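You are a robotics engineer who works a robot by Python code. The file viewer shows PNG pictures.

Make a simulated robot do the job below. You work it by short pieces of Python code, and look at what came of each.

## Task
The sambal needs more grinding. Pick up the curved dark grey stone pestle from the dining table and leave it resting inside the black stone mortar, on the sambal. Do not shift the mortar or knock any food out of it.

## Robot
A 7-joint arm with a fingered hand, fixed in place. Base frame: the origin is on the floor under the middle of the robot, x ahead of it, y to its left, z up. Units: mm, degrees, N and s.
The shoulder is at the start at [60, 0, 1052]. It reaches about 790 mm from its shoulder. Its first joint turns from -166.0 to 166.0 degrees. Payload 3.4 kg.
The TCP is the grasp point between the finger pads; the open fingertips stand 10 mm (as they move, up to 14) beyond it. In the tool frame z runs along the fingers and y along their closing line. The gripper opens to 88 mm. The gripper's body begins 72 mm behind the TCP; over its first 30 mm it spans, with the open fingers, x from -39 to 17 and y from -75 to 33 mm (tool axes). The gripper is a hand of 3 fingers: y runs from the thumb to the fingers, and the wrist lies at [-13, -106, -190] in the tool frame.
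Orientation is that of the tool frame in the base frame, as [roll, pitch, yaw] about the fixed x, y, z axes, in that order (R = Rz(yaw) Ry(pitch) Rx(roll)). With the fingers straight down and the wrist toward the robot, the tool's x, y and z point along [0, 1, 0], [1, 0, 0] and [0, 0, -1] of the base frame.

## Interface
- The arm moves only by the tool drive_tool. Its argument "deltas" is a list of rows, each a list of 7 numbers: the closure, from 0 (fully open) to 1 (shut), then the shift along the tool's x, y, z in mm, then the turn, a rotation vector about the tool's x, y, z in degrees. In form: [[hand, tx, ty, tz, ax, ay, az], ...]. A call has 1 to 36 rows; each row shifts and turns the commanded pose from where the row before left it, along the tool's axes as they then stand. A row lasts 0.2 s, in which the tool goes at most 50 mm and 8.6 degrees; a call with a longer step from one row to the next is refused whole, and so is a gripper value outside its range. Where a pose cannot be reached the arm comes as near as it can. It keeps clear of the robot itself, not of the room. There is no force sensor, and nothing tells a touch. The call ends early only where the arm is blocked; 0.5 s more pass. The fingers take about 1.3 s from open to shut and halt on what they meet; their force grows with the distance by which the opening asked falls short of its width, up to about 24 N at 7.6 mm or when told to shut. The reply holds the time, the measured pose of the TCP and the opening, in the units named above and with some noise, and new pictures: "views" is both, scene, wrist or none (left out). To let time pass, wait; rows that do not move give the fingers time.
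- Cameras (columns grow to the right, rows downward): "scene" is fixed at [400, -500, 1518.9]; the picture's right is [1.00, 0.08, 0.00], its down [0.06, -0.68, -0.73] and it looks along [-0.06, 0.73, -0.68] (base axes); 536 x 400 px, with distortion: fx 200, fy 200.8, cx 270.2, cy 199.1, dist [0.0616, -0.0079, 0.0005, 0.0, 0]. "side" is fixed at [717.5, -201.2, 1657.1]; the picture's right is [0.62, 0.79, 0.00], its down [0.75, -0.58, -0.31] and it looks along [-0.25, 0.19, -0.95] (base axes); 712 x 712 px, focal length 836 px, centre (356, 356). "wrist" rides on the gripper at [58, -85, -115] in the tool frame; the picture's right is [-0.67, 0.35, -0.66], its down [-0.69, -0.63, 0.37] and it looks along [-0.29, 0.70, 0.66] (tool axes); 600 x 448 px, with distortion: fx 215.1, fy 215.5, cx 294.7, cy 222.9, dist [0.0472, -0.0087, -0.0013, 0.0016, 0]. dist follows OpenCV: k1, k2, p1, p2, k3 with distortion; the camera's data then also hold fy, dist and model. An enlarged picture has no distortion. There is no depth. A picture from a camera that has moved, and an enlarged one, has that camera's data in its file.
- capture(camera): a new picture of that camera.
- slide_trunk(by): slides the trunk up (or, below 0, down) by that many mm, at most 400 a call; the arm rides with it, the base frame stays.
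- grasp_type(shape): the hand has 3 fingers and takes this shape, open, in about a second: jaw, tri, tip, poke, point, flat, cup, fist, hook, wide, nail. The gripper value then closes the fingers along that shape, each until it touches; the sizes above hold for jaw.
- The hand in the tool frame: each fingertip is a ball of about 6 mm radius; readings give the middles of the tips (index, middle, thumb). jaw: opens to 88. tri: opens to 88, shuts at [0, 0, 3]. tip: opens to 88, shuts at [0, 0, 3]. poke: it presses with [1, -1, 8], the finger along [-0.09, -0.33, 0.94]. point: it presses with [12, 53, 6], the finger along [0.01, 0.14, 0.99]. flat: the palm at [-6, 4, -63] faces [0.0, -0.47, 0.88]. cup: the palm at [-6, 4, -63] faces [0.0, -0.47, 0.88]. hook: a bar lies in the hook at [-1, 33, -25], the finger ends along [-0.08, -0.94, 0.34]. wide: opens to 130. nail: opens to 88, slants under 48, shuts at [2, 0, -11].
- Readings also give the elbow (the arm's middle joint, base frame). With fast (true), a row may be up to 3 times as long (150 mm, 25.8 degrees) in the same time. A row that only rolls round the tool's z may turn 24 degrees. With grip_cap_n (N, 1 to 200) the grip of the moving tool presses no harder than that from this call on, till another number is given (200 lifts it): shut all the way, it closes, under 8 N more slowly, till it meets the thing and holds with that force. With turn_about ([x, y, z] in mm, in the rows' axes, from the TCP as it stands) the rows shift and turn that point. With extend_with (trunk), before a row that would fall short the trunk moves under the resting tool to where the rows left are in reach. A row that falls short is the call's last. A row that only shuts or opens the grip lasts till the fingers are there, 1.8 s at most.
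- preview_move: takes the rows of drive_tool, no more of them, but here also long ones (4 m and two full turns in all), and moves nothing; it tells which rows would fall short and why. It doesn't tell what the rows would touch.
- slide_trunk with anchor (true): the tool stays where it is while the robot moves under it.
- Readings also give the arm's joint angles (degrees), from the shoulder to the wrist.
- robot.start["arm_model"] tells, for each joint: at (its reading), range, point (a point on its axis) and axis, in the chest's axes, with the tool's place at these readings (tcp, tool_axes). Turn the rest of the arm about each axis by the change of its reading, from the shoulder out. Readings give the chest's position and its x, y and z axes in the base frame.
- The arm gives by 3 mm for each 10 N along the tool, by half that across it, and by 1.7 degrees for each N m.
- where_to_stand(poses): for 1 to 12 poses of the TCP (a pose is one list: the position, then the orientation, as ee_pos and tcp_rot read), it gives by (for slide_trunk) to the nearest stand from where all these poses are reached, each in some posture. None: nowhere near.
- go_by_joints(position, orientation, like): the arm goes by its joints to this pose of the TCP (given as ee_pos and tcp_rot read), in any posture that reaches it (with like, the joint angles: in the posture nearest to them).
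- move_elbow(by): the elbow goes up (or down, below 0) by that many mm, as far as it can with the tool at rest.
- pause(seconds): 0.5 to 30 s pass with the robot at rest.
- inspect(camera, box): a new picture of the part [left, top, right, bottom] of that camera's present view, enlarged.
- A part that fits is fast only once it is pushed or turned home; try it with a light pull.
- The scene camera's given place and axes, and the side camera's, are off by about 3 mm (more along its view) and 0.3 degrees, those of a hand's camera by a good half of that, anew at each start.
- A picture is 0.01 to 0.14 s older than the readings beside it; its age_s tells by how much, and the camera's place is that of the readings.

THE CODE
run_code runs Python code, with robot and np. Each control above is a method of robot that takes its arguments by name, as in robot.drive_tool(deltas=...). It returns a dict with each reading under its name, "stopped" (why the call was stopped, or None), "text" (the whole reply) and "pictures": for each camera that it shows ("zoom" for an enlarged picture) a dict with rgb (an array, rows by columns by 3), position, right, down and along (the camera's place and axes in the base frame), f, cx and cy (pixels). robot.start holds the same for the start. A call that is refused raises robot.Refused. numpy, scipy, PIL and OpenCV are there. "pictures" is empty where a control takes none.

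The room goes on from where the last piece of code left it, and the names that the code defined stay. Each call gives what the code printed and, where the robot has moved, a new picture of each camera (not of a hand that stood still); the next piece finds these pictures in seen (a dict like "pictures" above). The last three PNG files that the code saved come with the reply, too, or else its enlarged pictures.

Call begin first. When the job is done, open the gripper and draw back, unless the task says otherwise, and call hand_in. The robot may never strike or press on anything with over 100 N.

Request:
begin()

```text
The code runs in /workdir/runs/start0.
time_s: 0.0
ee_pos: [406.1, 44.0, 1116.1]
tcp_rot: [-180.0, 0.1, 90.0]
opening: 87.5
shape: jaw
fingertips: [[5.7, 49.0, 2.1], [-8.7, 49.9, 3.3], [0.0, -49.6, 0.9]]
joint angles: [0.1, -22.8, 5.7, 119.0, -1.8, 46.9, 6.6]
elbow: [-8.2, 3.2, 1307.1]
trunk travel left (down, up): [-525.0, 65.0]
chest position: [-0.7, 0.6, 1051.8]
chest axes: [[1.0, 0.0002, 0.0007], [-0.0002, 1.0, -0.0006], [-0.0007, 0.0006, 1.0]]
at 0 s; pictures: scene, wrist, side
```

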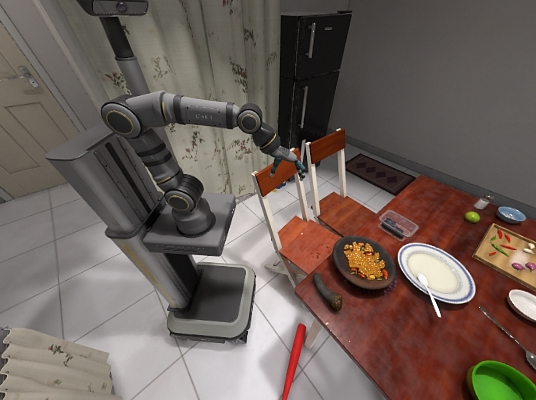

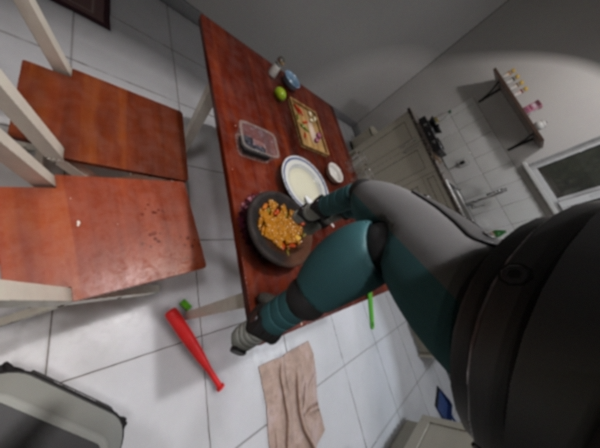

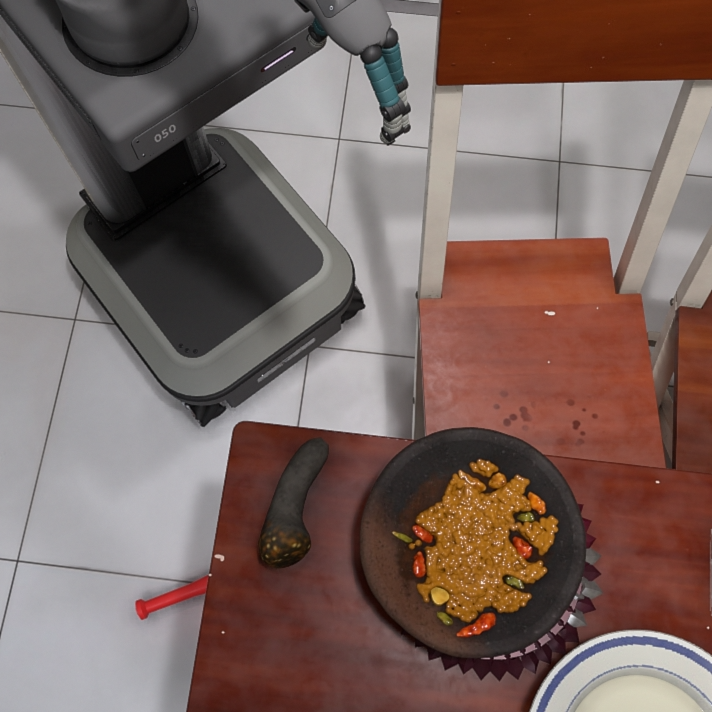

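```python
print({k:v for k,v in robot.start.items() if k not in('pictures',)})
for c,p in robot.start['pictures'].items():
    print(c,{k:v for k,v in p.items() if k!='rgb'})
z1=robot.inspect(camera='side',box=[220,410,400,590])
z2=robot.inspect(camera='scene',box=[290,220,410,330])
z3=robot.inspect(camera='side',box=[340,410,620,690])
print(z1['text'])
print({k:v for k,v in z1['pictures']['zoom'].items() if k!='rgb'}, z1['pictures']['zoom']['rgb'].shape)
```

```text
{'stopped': None, 'text': 'time_s: 0.0\nee_pos: [406.1, 44.0, 1116.1]\ntcp_rot: [-180.0, 0.1, 90.0]\nopening: 87.5\nshape: jaw\nfingertips: [[5.7, 49.0, 2.1], [-8.7, 49.9, 3.3], [0.0, -49.6, 0.9]]\njoint angles: [0.1, -22.8, 5.7, 119.0, -1.8, 46.9, 6.6]\nelbow: [-8.2, 3.2, 1307.1]\ntrunk travel left (down, up): [-525.0, 65.0]\nchest position: [-0.7, 0.6, 1051.8]\nchest axes: [[1.0, 0.0002, 0.0007], [-0.0002, 1.0, -0.0006], [-0.0007, 0.0006, 1.0]]', 'time_s': 0.0, 'ee_pos': [406.1, 44.0, 1116.1], 'tcp_rot': [-180.0, 0.1, 90.0], 'opening': 87.5, 'shape': 'jaw', 'fingertips': [[5.7, 49.0, 2.1], [-8.7, 49.9, 3.3], [0.0, -49.6, 0.9]], 'joint angles': [0.1, -22.8, 5.7, 119.0, -1.8, 46.9, 6.6], 'elbow': [-8.2, 3.2, 1307.1], 'trunk travel left (down, up)': [-525.0, 65.0], 'chest position': [-0.7, 0.6, 1051.8], 'chest axes': [[1.0, 0.0002, 0.0007], [-0.0002, 1.0, -0.0006], [-0.0007, 0.0006, 1.0]], 'arm_model': {'at': [0.14, -22.84, 5.7, 119.01, -1.79, 46.9, 6.62], 'range': [[-164.0, 164.0], [-84.0, 118.0], [-147.0, 147.0], [2.0, 147.0], [-164.0, 164.0], [-115.0, 115.0], [-172.0, 172.0]], 'point': [[60.6, -0.5, -153.2], [60.7, -0.6, 0.3], [30.5, -0.6, 72.3], [-8.7, 2.8, 253.6], [93.3, 12.8, 276.7], [302.5, 30.7, 253.5], [344.6, 30.7, 197.5]], 'axis': [[-0.0007, 0.0006, -1.0], [0.0025, 1.0, 0.0006], [-0.3876, 0.0004,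 0.9218], [-0.089, 0.9953, -0.0379], [0.9904, 0.0844, -0.1098], [-0.0923, 0.9933, -0.0689], [0.6013, 0.0005, -0.799]], 'slides': [False, False, False, False, False, False, False], 'tcp': [408.3, 43.4, 63.6], 'tool_axes': [[-0.0002, 1.0, 0.0005], [1.0, 0.0002, -0.0006], [-0.0006, 0.0005, -1.0]]}}
scene {'position': array([ 400. , -500. , 1518.9]), 'right': array([0.9965, 0.0834, 0.    ]), 'down': array([ 0.0571, -0.6817, -0.7294]), 'along': array([-0.0609,  0.7269, -0.6841]), 'f': 200.0, 'cx': 270.2, 'cy': 199.1, 'fy': 200.8, 'dist': array([ 0.0616, -0.0079,  0.0005,  0.    ,  0.    ]), 'model': 'radial', 'age_s': 0.062}
wrist {'position': array([ 320.1,  103.4, 1231.2]), 'right': array([ 0.3491, -0.6692,  0.656 ]), 'down': array([-0.6282, -0.6866, -0.366 ]), 'along': array([ 0.6954, -0.2843, -0.6601]), 'f': 215.1, 'cx': 294.7, 'cy': 222.9, 'fy': 215.5, 'dist': array([ 0.0472, -0.0087, -0.0013,  0.0016,  0.    ]), 'model': 'radial', 'age_s': 0.046}
side {'position': array([ 717.5, -201.2, 1657.1]), 'right': array([0.6157, 0.788 , 0.    ]), 'down': array([ 0.7485, -0.5848, -0.3125]), 'along': array([-0.2463,  0.1924, -0.9499]), 'f': 836.1, 'cx': 356.0, 'cy': 356.0, 'age_s': 0.11}
3.96 times; it has an f, cx and cy of its own
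{'position': array([ 717.5, -201.2, 1657.1]), 'right': array([0.6157, 0.788 , 0.    ]), 'down': array([ 0.7485, -0.5848, -0.3125]), 'along': array([-0.2463,  0.1924, -0.9499]), 'f': 3307.1, 'cx': 538.0, 'cy': -213.6, 'age_s': 0.11} (712, 712, 3)
at 0 s; pictures: 002_zoom.png, 003_zoom.png, 004_zoom.png
```

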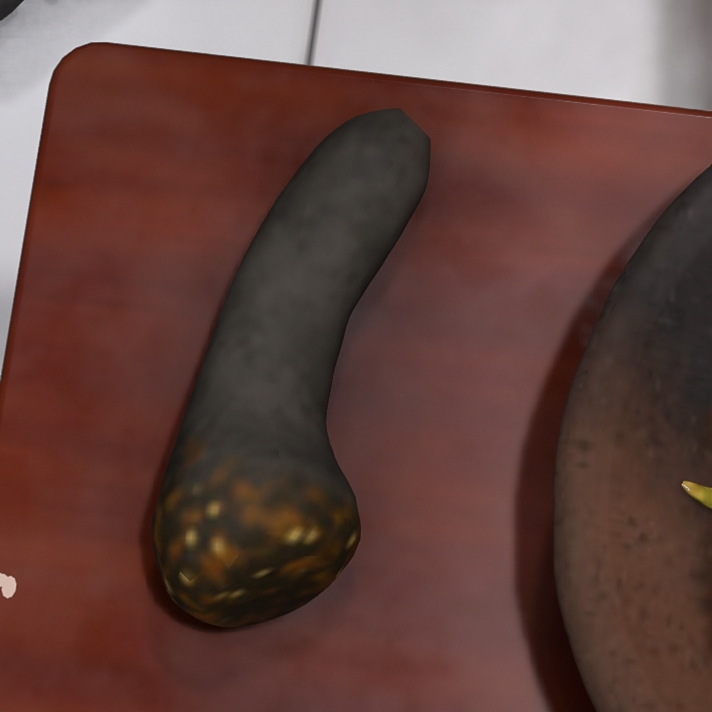

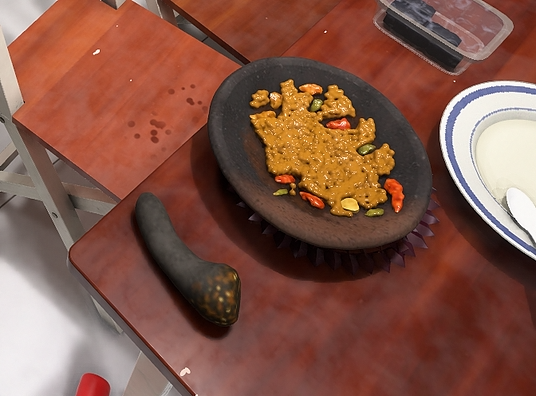

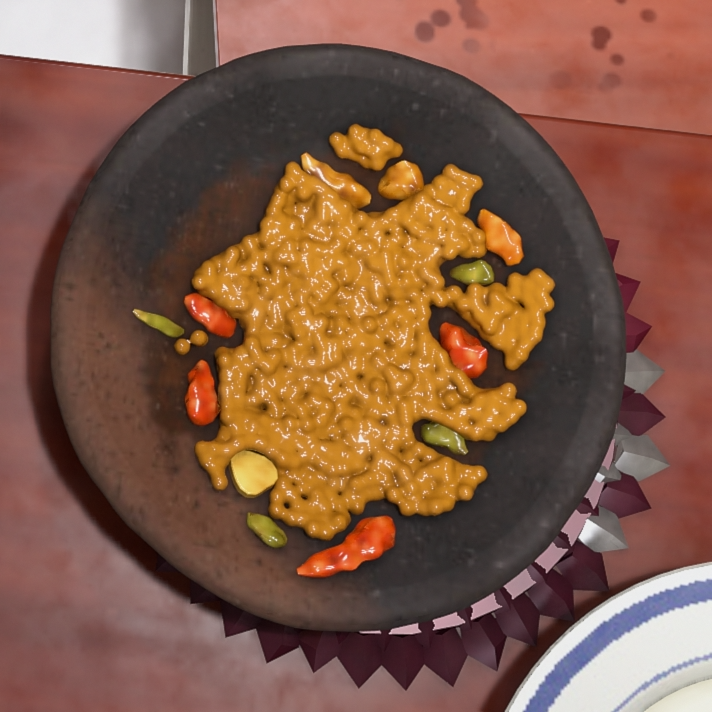

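```python
import cv2
from PIL import Image
def ray(p,u,v):
    if 'dist' in p and p.get('dist') is not None and np.any(p['dist']):
        K=np.array([[p['f'],0,p['cx']],[0,p.get('fy',p['f']),p['cy']],[0,0,1]])
        x,y=cv2.undistortPoints(np.array([[[u,v]]],float),K,np.array(p['dist'],float))[0,0]
    else:
        x=(u-p['cx'])/p['f'];y=(v-p['cy'])/p.get('fy',p['f'])
    d=x*np.array(p['right'])+y*np.array(p['down'])+np.array(p['along'])
    return np.array(p['position'],float),d/np.linalg.norm(d)
def tri(*obs):
    A=np.zeros((3,3));b=np.zeros(3);rs=[]
    for p,u,v in obs:
        o,d=ray(p,u,v);M=np.eye(3)-np.outer(d,d);A+=M;b+=M@o;rs.append((o,M))
    X=np.linalg.solve(A,b)
    return X.round(1),[round(float(np.linalg.norm(M@(X-o))),1) for o,M in rs]
def onz(p,u,v,z):
    o,d=ray(p,u,v);return o+d*(z-o[2])/d[2]
def proj(p,X):
    X=np.atleast_2d(X)-np.array(p['position'])
    c=np.stack([X@p['right'],X@p['down'],X@p['along']],1)
    K=np.array([[p['f'],0,p['cx']],[0,p.get('fy',p['f']),p['cy']],[0,0,1]])
    d=np.array(p['dist'],float) if 'dist' in p else np.zeros(5)
    return cv2.projectPoints(c,np.zeros(3),np.zeros(3),K,d)[0][:,0]
P1=z1['pictures']['zoom'];P2=z2['pictures']['zoom'];P3=z3['pictures']['zoom']
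print('spot',tri((P1,7,585),(P2,185,371)))
print('garlic',tri((P3,253,472),(P2,350,204)))
print('green1',tri((P3,266,530),(P2,374,212)))
print('green2',tri((P3,444,437),(P2,367,149)))
print('green3',tri((P3,473,272),(P2,316,104)))
print('red',tri((P3,463,349),(P2,339,124)))
print('red',tri((P3,202,392),(P2,312,200)))
print('red',tri((P3,210,314),(P2,285,179)))
print('tip pestle',tri((P1,405,130),(P2,145,200)))
print('head',tri((P1,260,540),(P2,215,293)))
zs=robot.inspect(camera='scene',box=[300,262,360,322])
zm=robot.inspect(camera='scene',box=[325,225,405,300])
zw=robot.inspect(camera='wrist',box=[220,170,340,320])
```

```text
spot (array([ 571.3, -267.7,  747.6]), [0.5, 0.5])
garlic (array([ 742.5, -116.6,  801.1]), [0.8, 0.8])
green1 (array([ 761.5, -126.6,  807. ]), [0.4, 0.4])
green2 (array([778.9, -49.6, 798.2]), [1.5, 1.5])
green3 (array([737.7,   1.8, 800. ]), [0.9, 0.9])
red (array([757.9, -20.8, 797.6]), [0.9, 0.9])
red (array([ 707.2, -112.7,  796.3]), [1.1, 1.1])
red (array([685.5, -90.6, 794.3]), [0.8, 0.8])
tip pestle (array([ 542.9, -111.2,  765.7]), [1.0, 1.0])
head (array([ 604.7, -205.5,  769.7]), [2.7, 2.7])
at 0 s; pictures: 005_zoom.png, 006_zoom.png, 007_zoom.png
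```

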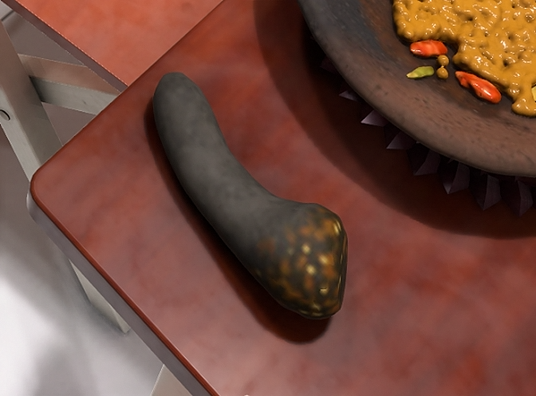

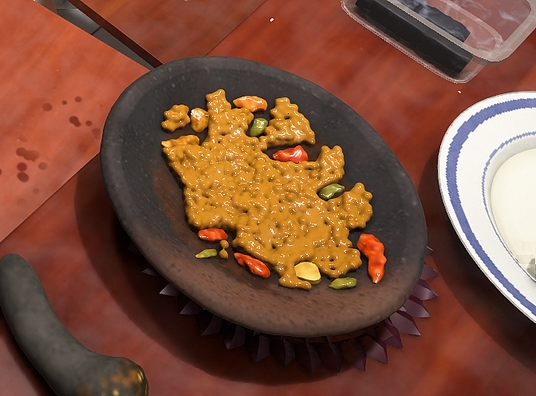

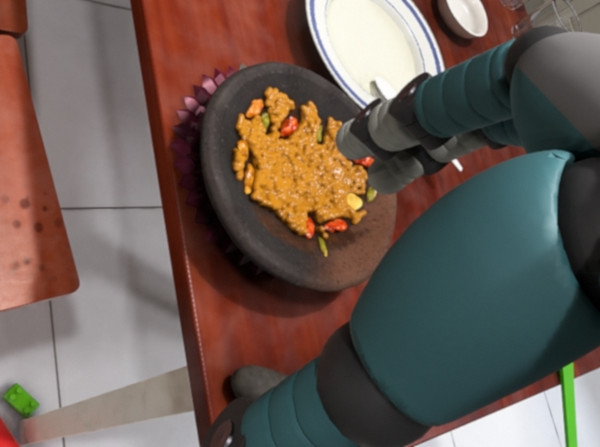

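```python
from scipy.optimize import least_squares
PS=zs['pictures']['zoom'];PM=zm['pictures']['zoom'];PW=zw['pictures']['zoom']
def save(p,name,scale=2,pts=None,grid=50):
    im=cv2.resize(np.ascontiguousarray(p['rgb']),None,fx=scale,fy=scale,interpolation=cv2.INTER_CUBIC)
    if pts is not None:
        for u,v in pts: cv2.circle(im,(int((u+.5)*scale),int((v+.5)*scale)),2,(0,255,255),-1)
    Image.fromarray(im).save(name)
rim3=[(335,44),(52,345),(340,631),(626,340),(128,130),(520,115),(205,72),(605,238),(600,470),(490,595),(200,592),(85,460)]
rimM=[(205,57),(100,155),(300,337),(428,245),(150,69),(300,80),(390,150),(180,287),(380,321),(120,220)]
def res(q):
    r=[]
    for p,pts in((P3,rim3),(PM,rimM)):
        for u,v in pts:
            X=onz(p,u,v,q[2]);r.append(np.hypot(X[0]-q[0],X[1]-q[1])-q[3])
    return r
s=least_squares(res,[730,-60,815,115]);print(s.x,np.round(s.fun,1))
q=s.x;t=np.linspace(0,2*np.pi,90)
C=np.stack([q[0]+q[3]*np.cos(t),q[1]+q[3]*np.sin(t),q[2]+0*t],1)
save(P3,'a.png',1,proj(P3,C));save(PM,'b.png',2,proj(PM,C));save(PW,'c.png',1,proj(PW,C))
```

```text
[720.3877398  -55.70985077 810.5806531  112.41305903] [ 1.  -0.2 -0.6 -0.3  0.2  1.5  0.9  0.2 -0.8 -0.2  0.6 -1.1 -0.2 -0.7
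  1.   2.2  0.6 -2.2 -0.5 -1.1  0.8 -1.2]
at 0 s; pictures: a.png, b.png, c.png
```

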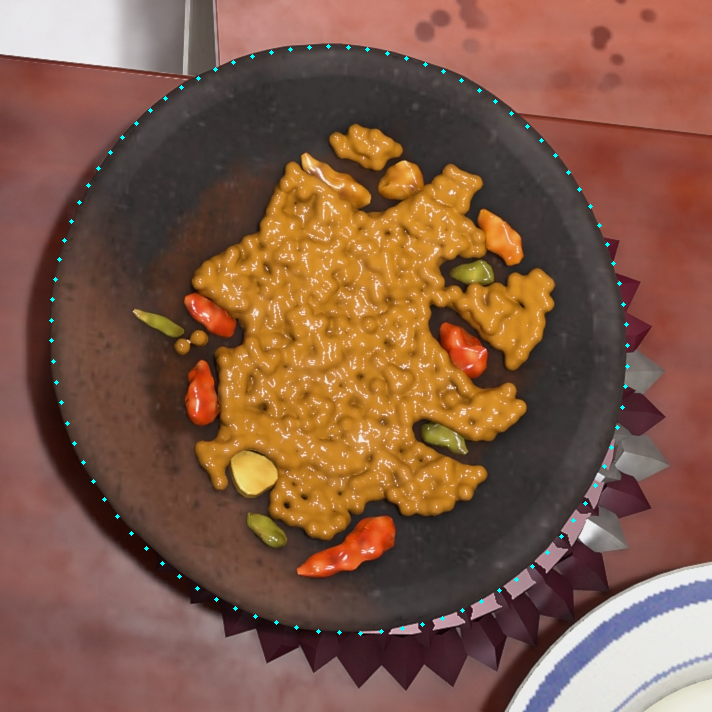

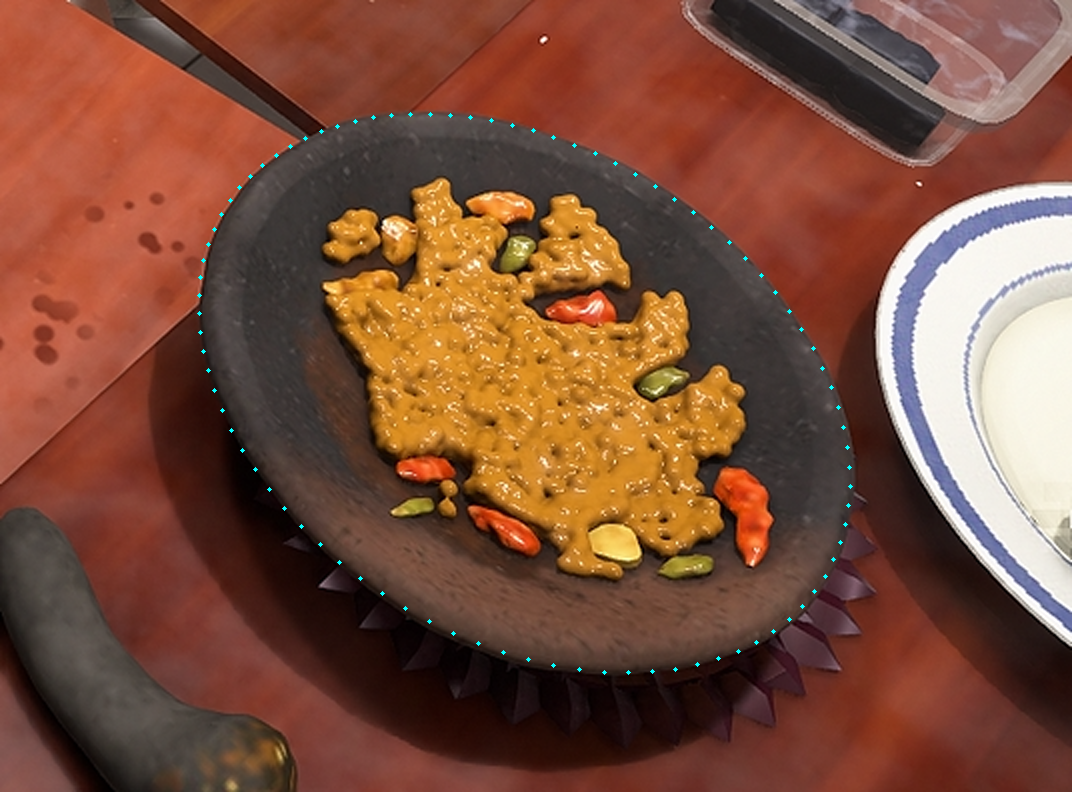

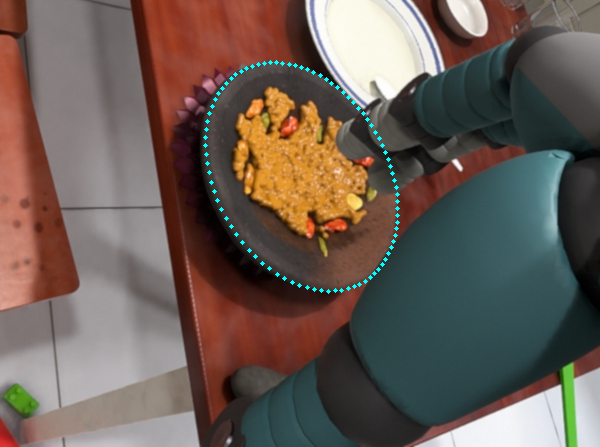

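```python
o1=np.array([(400,110),(365,114),(330,135),(290,185),(245,255),(210,340),(185,410),(165,480),(154,530),(165,590),(195,620),(230,628),(290,610),(335,577),(360,530),(355,495),(335,460),(327,420),(335,365),(350,315),(385,260),(425,195),(431,145)],float)
oS=np.array([(170,72),(157,88),(153,105),(160,140),(180,185),(215,230),(250,275),(285,308),(305,319),(330,317),(342,300),(347,240),(340,218),(320,204),(290,200),(265,190),(240,165),(220,130),(205,95),(188,76)],float)
m1=np.zeros((712,712),np.uint8);cv2.fillPoly(m1,[o1.astype(np.int32)],1)
mS=np.zeros(PS['rgb'].shape[:2],np.uint8);cv2.fillPoly(mS,[oS.astype(np.int32)],1)
dt=cv2.distanceTransform(m1,cv2.DIST_L2,5);dS=cv2.distanceTransform(mS,cv2.DIST_L2,5)
nodes=[]
for v in range(150,560,30):
    u=int(np.argmax(dt[v]));r=dt[v,u]
    best=None
    for z in np.arange(750,795,0.5):
        X=onz(P1,u,v,z);R=r*((X-P1['position'])@P1['along'])/P1['f']
        uu,vv=proj(PS,X)[0]
        d=dS[int(round(vv)),int(round(uu))]*((X-PS['position'])@PS['along'])/PS['f']
        if best is None or d>best[0]:best=(d,X,R)
    print(u,v,best[1].round(1),'R',round(best[2],1),'Rscene',round(best[0],1),'bottom',round(best[1][2]-best[2],1))
    nodes.append((*best[1],best[2]))
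nodes=np.array(nodes)
# volume from the top outline with round cross-sections
w=[];pos=[]
for v in range(110,628):
    us=np.nonzero(m1[v])[0]
    if len(us)==0:continue
    c=us.mean();h=len(us)/2
    sl=0.93 if v>250 else 0.85
    w.append(np.pi*h*h*sl);pos.append((c,v))
w=np.array(w);pos=np.array(pos);cm=(w@pos)/w.sum()
sc=((onz(P1,*cm,770)-P1['position'])@P1['along'])/P1['f']
print('com px',cm,onz(P1,*cm,770),'vol cc',w.sum()*sc**3/1000,sc)
save(P1,'a.png',1,np.vstack([o1,cm[None]]));save(PS,'b.png',2,np.vstack([oS,proj(PS,nodes[:,:3])]))
```

```text
383 150 [ 544.7 -119.5  775. ] R 10.6 Rscene 10.6 bottom 764.4
367 180 [ 547.4 -127.4  769. ] R 15.5 Rscene 15.7 bottom 753.5
346 210 [ 550.1 -136.7  767. ] R 16.1 Rscene 16.9 bottom 750.9
326 240 [ 553.4 -145.9  767.5] R 16.2 Rscene 16.5 bottom 751.3
307 270 [ 556.9 -154.9  768. ] R 16.3 Rscene 16.9 bottom 751.7
292 300 [ 561.  -163.   768.5] R 16.2 Rscene 16.8 bottom 752.3
281 330 [ 565.6 -170.1  768. ] R 16.5 Rscene 16.6 bottom 751.5
272 360 [ 570.8 -176.8  769.5] R 17.3 Rscene 17.1 bottom 752.2
264 390 [ 575.9 -183.2  770. ] R 18.1 Rscene 17.5 bottom 751.9
257 420 [ 581.5 -189.5  772. ] R 18.8 Rscene 19.1 bottom 753.2
255 450 [ 587.7 -194.5  773.5] R 20.7 Rscene 21.2 bottom 752.8
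254 480 [ 594.  -199.4  775. ] R 22.5 Rscene 24.1 bottom 752.5
254 510 [ 600.4 -204.   776.5] R 24.7 Rscene 25.6 bottom 751.8
238 540 [ 603.6 -211.9  773. ] R 21.6 Rscene 20.8 bottom 751.4
com px [278.4500458  407.99554131] [ 582.11332371 -183.048886    770.        ] vol cc 153.42259527000652 0.2659412484359556
at 0 s; pictures: a.png, b.png
```

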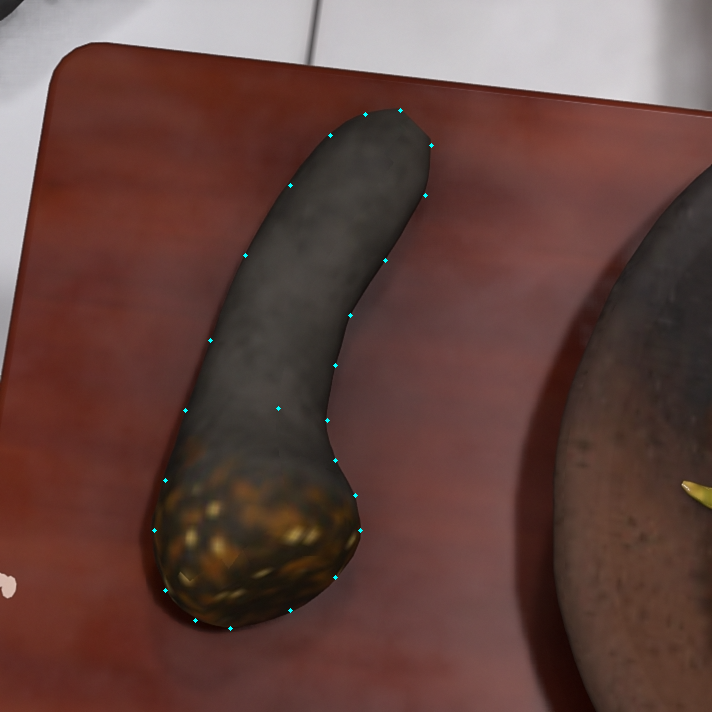

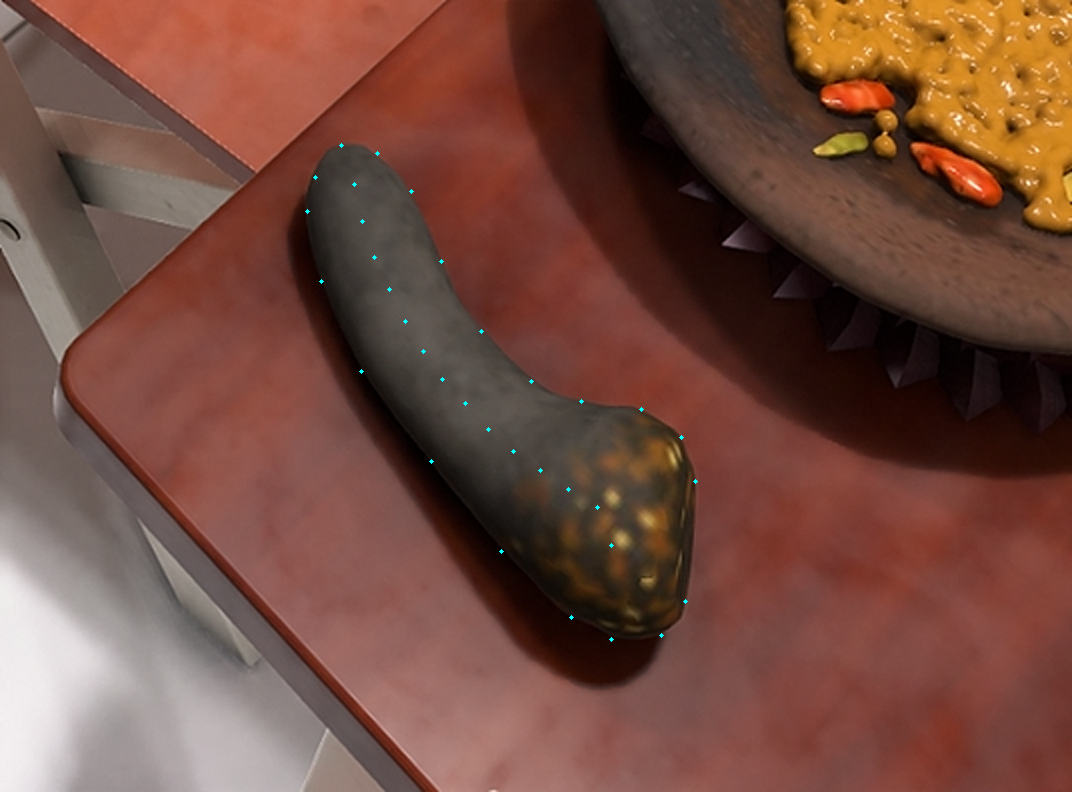

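```python
from scipy.spatial.transform import Rotation as Rot
def Rm(rpy): return Rot.from_euler('xyz',rpy,degrees=True)
def tool(yaw,tilt=0,pit=0):
    # yaw: heading of tool y; tilt: about tool x (fingers lean away from wrist when positive)
    return Rm([180,0,90+yaw])*Rot.from_rotvec([-tilt,0,0],degrees=True)*Rot.from_rotvec([0,pit,0],degrees=True)
print(tool(0,20).as_matrix().round(2))
last=robot.start
def rows_to(p0,R0,p1,R1,g,step=30,astep=6,nmin=1):
    p0=np.array(p0,float);p1=np.array(p1,float)
    rv=(R0.inv()*R1).as_rotvec(degrees=True)
    n=max(nmin,int(np.ceil(np.linalg.norm(p1-p0)/step)),int(np.ceil(np.linalg.norm(rv)/astep)))
    rows=[];R=R0
    for i in range(n):
        d=R.inv().apply((p1-p0)/n)
        rows.append([float(g),*map(float,d),*map(float,rv/n)])
        R=R*Rot.from_rotvec(rv/n,degrees=True)
    return rows
for yaw in (0,15,39,60):
  for tilt in (0,10,20):
    e=tool(yaw,tilt).as_euler('xyz',degrees=True).tolist()
    g=tool(39,tilt).as_euler('xyz',degrees=True).tolist()
    r=robot.where_to_stand(poses=[[576,-182,767,*g],[720,-56,808,*e],[720,-56,870,*e]])
    print(yaw,tilt,r['text'])
```

```text
[[ 0.    0.94  0.34]
 [ 1.   -0.   -0.  ]
 [-0.    0.34 -0.94]]
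0 0 by: None
0 10 by: -100.0
0 20 by: -100.0
15 0 by: None
15 10 by: 0.0
15 20 by: -100.0
39 0 by: None
39 10 by: None
39 20 by: None
60 0 by: None
60 10 by: None
60 20 by: None
at 0 s; pictures: scene, wrist, side
```

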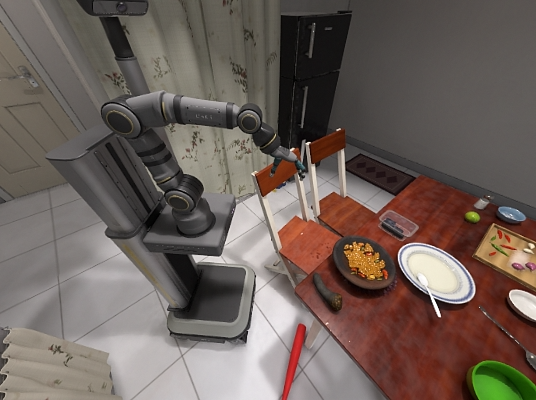

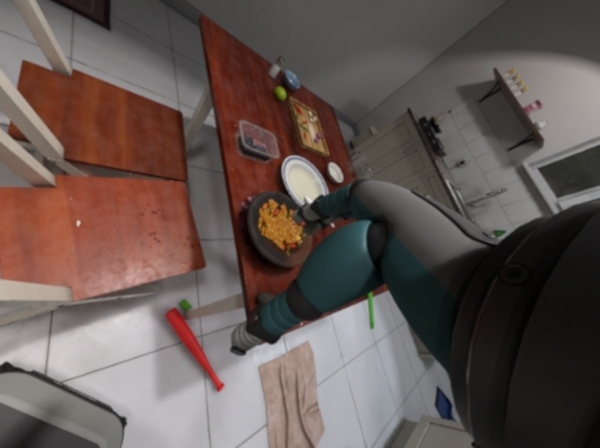

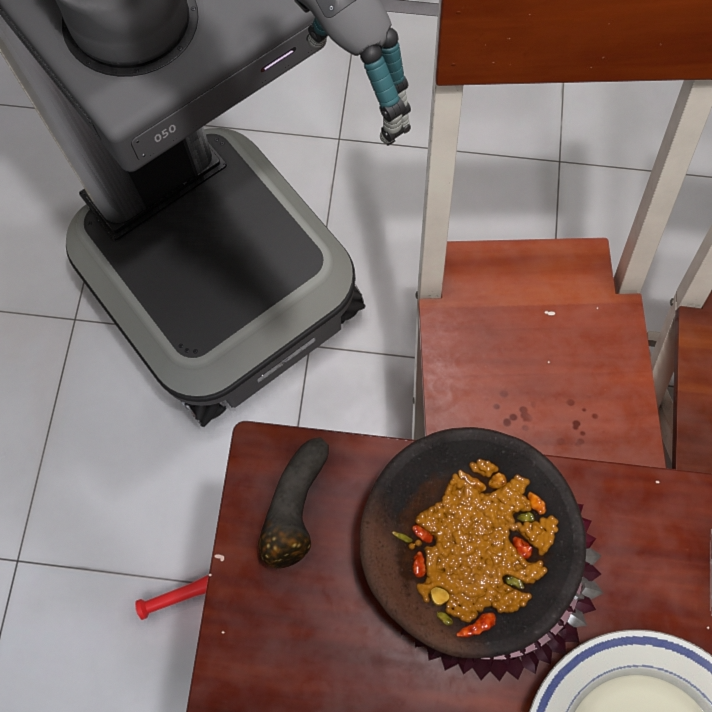

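```python
p0=np.array(robot.start['ee_pos']);R0=Rm(robot.start['tcp_rot'])
def path(p0,R0,wps,g=0,step=4000,astep=400):
    rows=[]
    for p,R in wps:
        rows+=rows_to(p0,R0,p,R,g,step,astep);p0,R0=p,R
    return rows
for yaw,tilt in ((0,0),(0,8),(10,8),(15,12),(25,15),(39,15),(39,25)):
    wps=[([576,-182,900],tool(39,tilt)),([576,-182,767],tool(39,tilt)),([576,-182,865],tool(39,tilt)),([720,-56,865],tool(yaw,tilt)),([720,-56,808],tool(yaw,tilt))]
    r=robot.preview_move(deltas=path(p0,R0,wps))
    W=np.array([720,-56,808])+tool(yaw,tilt).apply([-13,-106,-190])
    print(yaw,tilt,W.round(),np.linalg.norm(W-[60,0,1052]).round(),r['text'],'\n')
```

```text
0 0 [614. -69. 998.] 561.0 every row is in reach
fingertips at the last pose, as now bent (base frame): [[770.0, -50.0, 805.0], [771.0, -64.0, 804.0], [671.0, -55.0, 806.0]] 

0 8 [589. -69. 981.] 538.0 every row is in reach
fingertips at the last pose, as now bent (base frame): [[770.0, -50.0, 812.0], [771.0, -64.0, 811.0], [672.0, -55.0, 799.0]] 

10 8 [593. -92. 981.] 545.0 every row is in reach
fingertips at the last pose, as now bent (base frame): [[769.0, -42.0, 812.0], [772.0, -56.0, 811.0], [673.0, -64.0, 799.0]] 

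15 12 [ 585. -106.  972.] 542.0 every row is in reach
fingertips at the last pose, as now bent (base frame): [[767.0, -38.0, 815.0], [772.0, -51.0, 815.0], [674.0, -68.0, 796.0]] 

25 15 [ 588. -132.  964.] 551.0 every row is in reach
fingertips at the last pose, as now bent (base frame): [[763.0, -31.0, 818.0], [770.0, -43.0, 817.0], [678.0, -76.0, 793.0]] 

39 15 [ 610. -161.  964.] 580.0 would fall short: row 5 (row 5: the arm is stretched; short by 29.0 mm and 0.0 degrees; the last pose is in reach with the trunk moved by -50.0 mm; with extend_with the robot looks for a place from which the rows are in reach)
fingertips at the last pose, as now bent (base frame): [[756.0, -21.0, 818.0], [765.0, -31.0, 817.0], [684.0, -86.0, 793.0]] 

39 25 [ 591. -177.  935.] 572.0 every row is in reach
fingertips at the last pose, as now bent (base frame): [[753.0, -23.0, 826.0], [763.0, -33.0, 826.0], [687.0, -84.0, 785.0]]
at 0 s; pictures: scene, wrist, side
```

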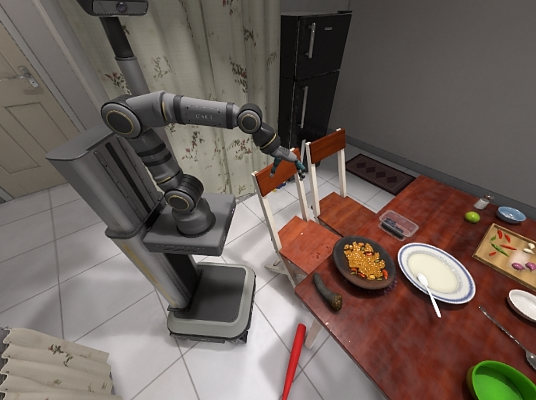

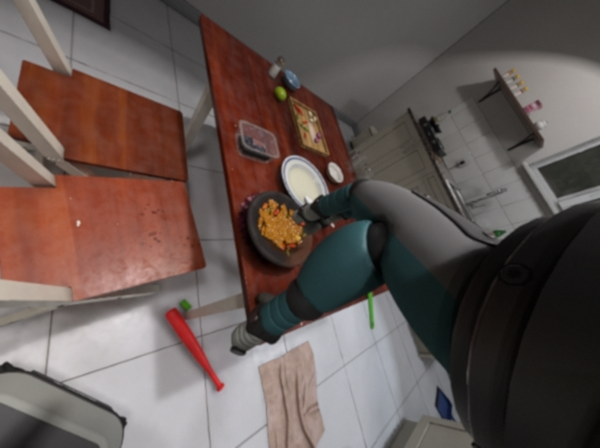

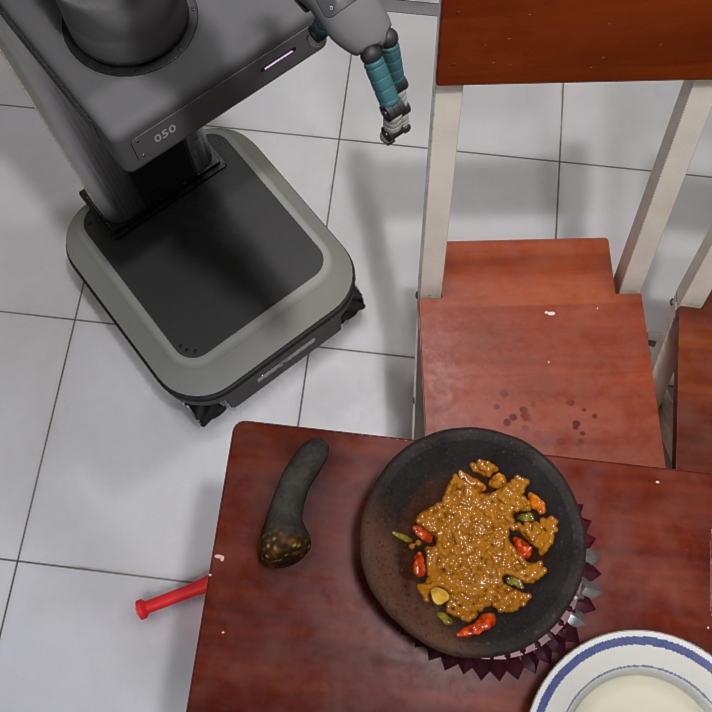

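```python
def state(r):
    global last
    last=r
    print('t',r['time_s'],'pos',r['ee_pos'],'rot',r['tcp_rot'],'open',r['opening'],'stopped',r['stopped'],'\n tips',r['fingertips'],'q',r['joint angles'],r['chest position'])
def go(p,R,g,step=25,astep=5,nmin=1,**kw):
    rows=rows_to(last['ee_pos'],Rm(last['tcp_rot']),p,R,g,step,astep,nmin)
    for i in range(0,len(rows),36):
        r=robot.drive_tool(deltas=rows[i:i+36],**kw);state(r)
        if r['stopped']:print(r['text']);break
    return r
TILT=6
RG=tool(39,TILT)
go([576,-182,1000],RG,0.2)
go([576,-182,870],RG,0.2)
print(last['text'])
```

```text
t 3.2 pos [579.0, -181.9, 998.3] rot [173.9, 0.1, 128.9] open 72.1 stopped None 
 tips [[4.9, 41.1, 4.1], [-9.2, 40.6, 3.6], [-0.3, -41.8, 3.4]] q [19.5, 43.1, -22.0, 63.7, 60.2, 72.1, -91.9] [0.6, -0.8, 1050.4]
t 5.0 pos [575.0, -181.0, 871.1] rot [173.8, 0.0, 129.1] open 72.1 stopped None 
 tips [[4.9, 41.1, 4.1], [-9.2, 40.6, 3.6], [-0.3, -41.8, 3.4]] q [20.6, 52.9, -18.8, 71.6, 67.8, 61.6, -107.2] [-0.6, 0.0, 1052.4]
time_s: 5.0
ee_pos: [575.0, -181.0, 871.1]
tcp_rot: [173.8, 0.0, 129.1]
opening: 72.1
shape: jaw
fingertips: [[4.9, 41.1, 4.1], [-9.2, 40.6, 3.6], [-0.3, -41.8, 3.4]]
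joint angles: [20.6, 52.9, -18.8, 71.6, 67.8, 61.6, -107.2]
elbow: [267.6, -88.2, 1185.2]
joints allow a turn about the tool's z of: [170.0, -30.0]
trunk travel left (down, up): [-525.0, 65.0]
chest position: [-0.6, 0.0, 1052.4]
chest axes: [[1.0, 0.0, 0.0], [0.0, 1.0, -0.0001], [0.0, 0.0001, 1.0]]
at 5 s; pictures: scene, wrist, side
```

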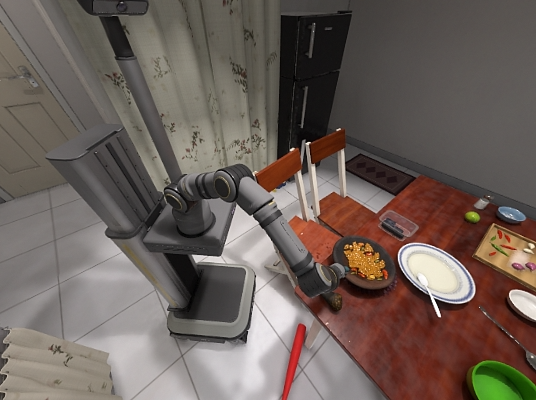

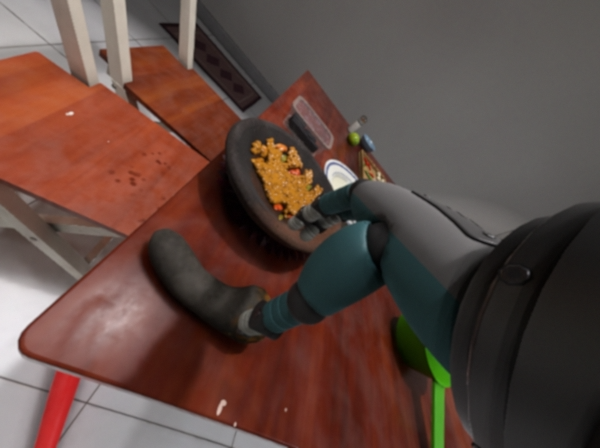

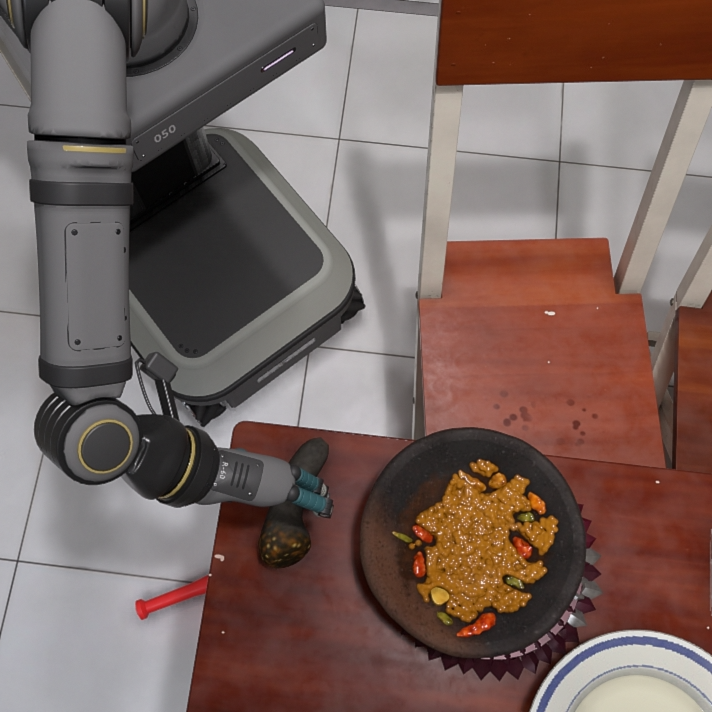

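```python
def tipsW(r): return np.array(r['ee_pos'])+Rm(r['tcp_rot']).apply(np.array(r['fingertips']))
def circles(p,name,sph,scale=1):
    im=cv2.resize(np.ascontiguousarray(p['rgb']),None,fx=scale,fy=scale,interpolation=cv2.INTER_CUBIC)
    for x,y,z,R in sph:
        X=np.array([x,y,z]);d=X-p['position'];d/=np.linalg.norm(d)
        a=np.cross(d,[0.3,0.2,1]);a/=np.linalg.norm(a);b=np.cross(d,a)
        t=np.linspace(0,2*np.pi,40)
        uv=proj(p,X+R*(np.outer(np.cos(t),a)+np.outer(np.sin(t),b)))
        cv2.polylines(im,[((uv+.5)*scale).astype(np.int32)],True,(0,255,255),1)
    Image.fromarray(im).save(name)
w=robot.inspect(camera='wrist',box=[110,200,370,430])['pictures']['zoom']
circles(w,'a.png',list(nodes[1::2])+[nodes[-2],(571.3,-267.7,747.6,2)],2)
s_=robot.inspect(camera='side',box=[230,430,380,580])['pictures']['zoom']
circles(s_,'b.png',[(*t,6) for t in tipsW(last)])
print(tri((seen['wrist'],221,407),(P1,7,585),(P2,185,371)))
print(tri((seen['wrist'],221,407),(P1,7,585)))
```

```text
(array([ 570. , -268.5,  745.3]), [3.2, 1.3, 2.2])
(array([ 569.9, -270.1,  740.7]), [1.7, 1.7])
at 5 s; pictures: a.png, b.png
```

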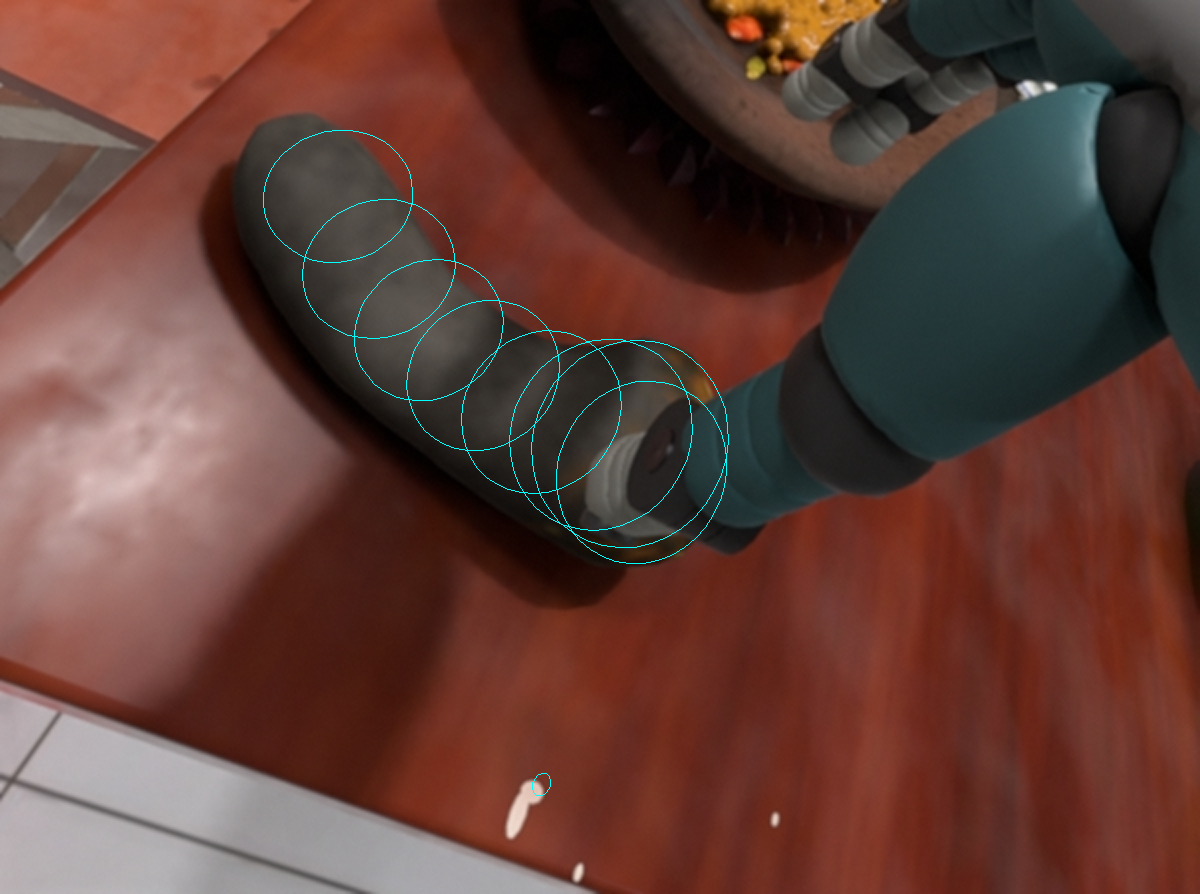

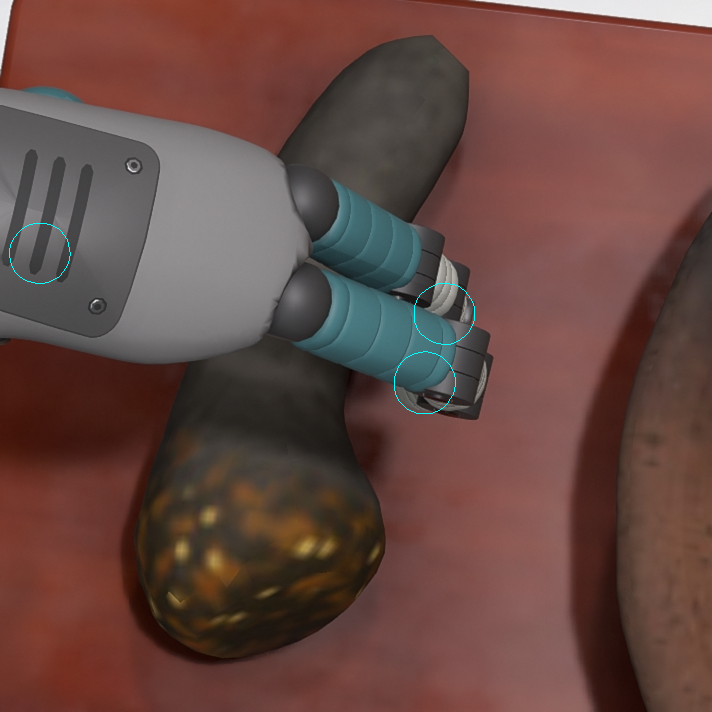

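```python
wA=w
go([575.5,-183,805],RG,0.2,step=15)
w=robot.inspect(camera='wrist',box=[110,200,420,448])['pictures']['zoom']
circles(w,'a.png',list(nodes[1::2])+[nodes[-2],(571.3,-267.7,747.6,2)],2)
s_=robot.inspect(camera='side',box=[230,430,380,580])['pictures']['zoom']
circles(s_,'b.png',[(*t,6) for t in tipsW(last)])
s2=robot.inspect(camera='scene',box=[290,255,370,325])['pictures']['zoom']
circles(s2,'c.png',[(*t,6) for t in tipsW(last)],2)
```

```text
t 6.6 pos [575.2, -184.1, 804.2] rot [174.3, -0.4, 129.1] open 72.1 stopped None 
 tips [[4.9, 41.1, 4.1], [-9.2, 40.6, 3.6], [-0.3, -41.8, 3.4]] q [23.0, 61.6, -15.8, 68.5, 70.0, 57.8, -112.2] [-0.6, 0.0, 1052.4]
at 7 s; pictures: scene, wrist, side, a.png, b.png, c.png
```

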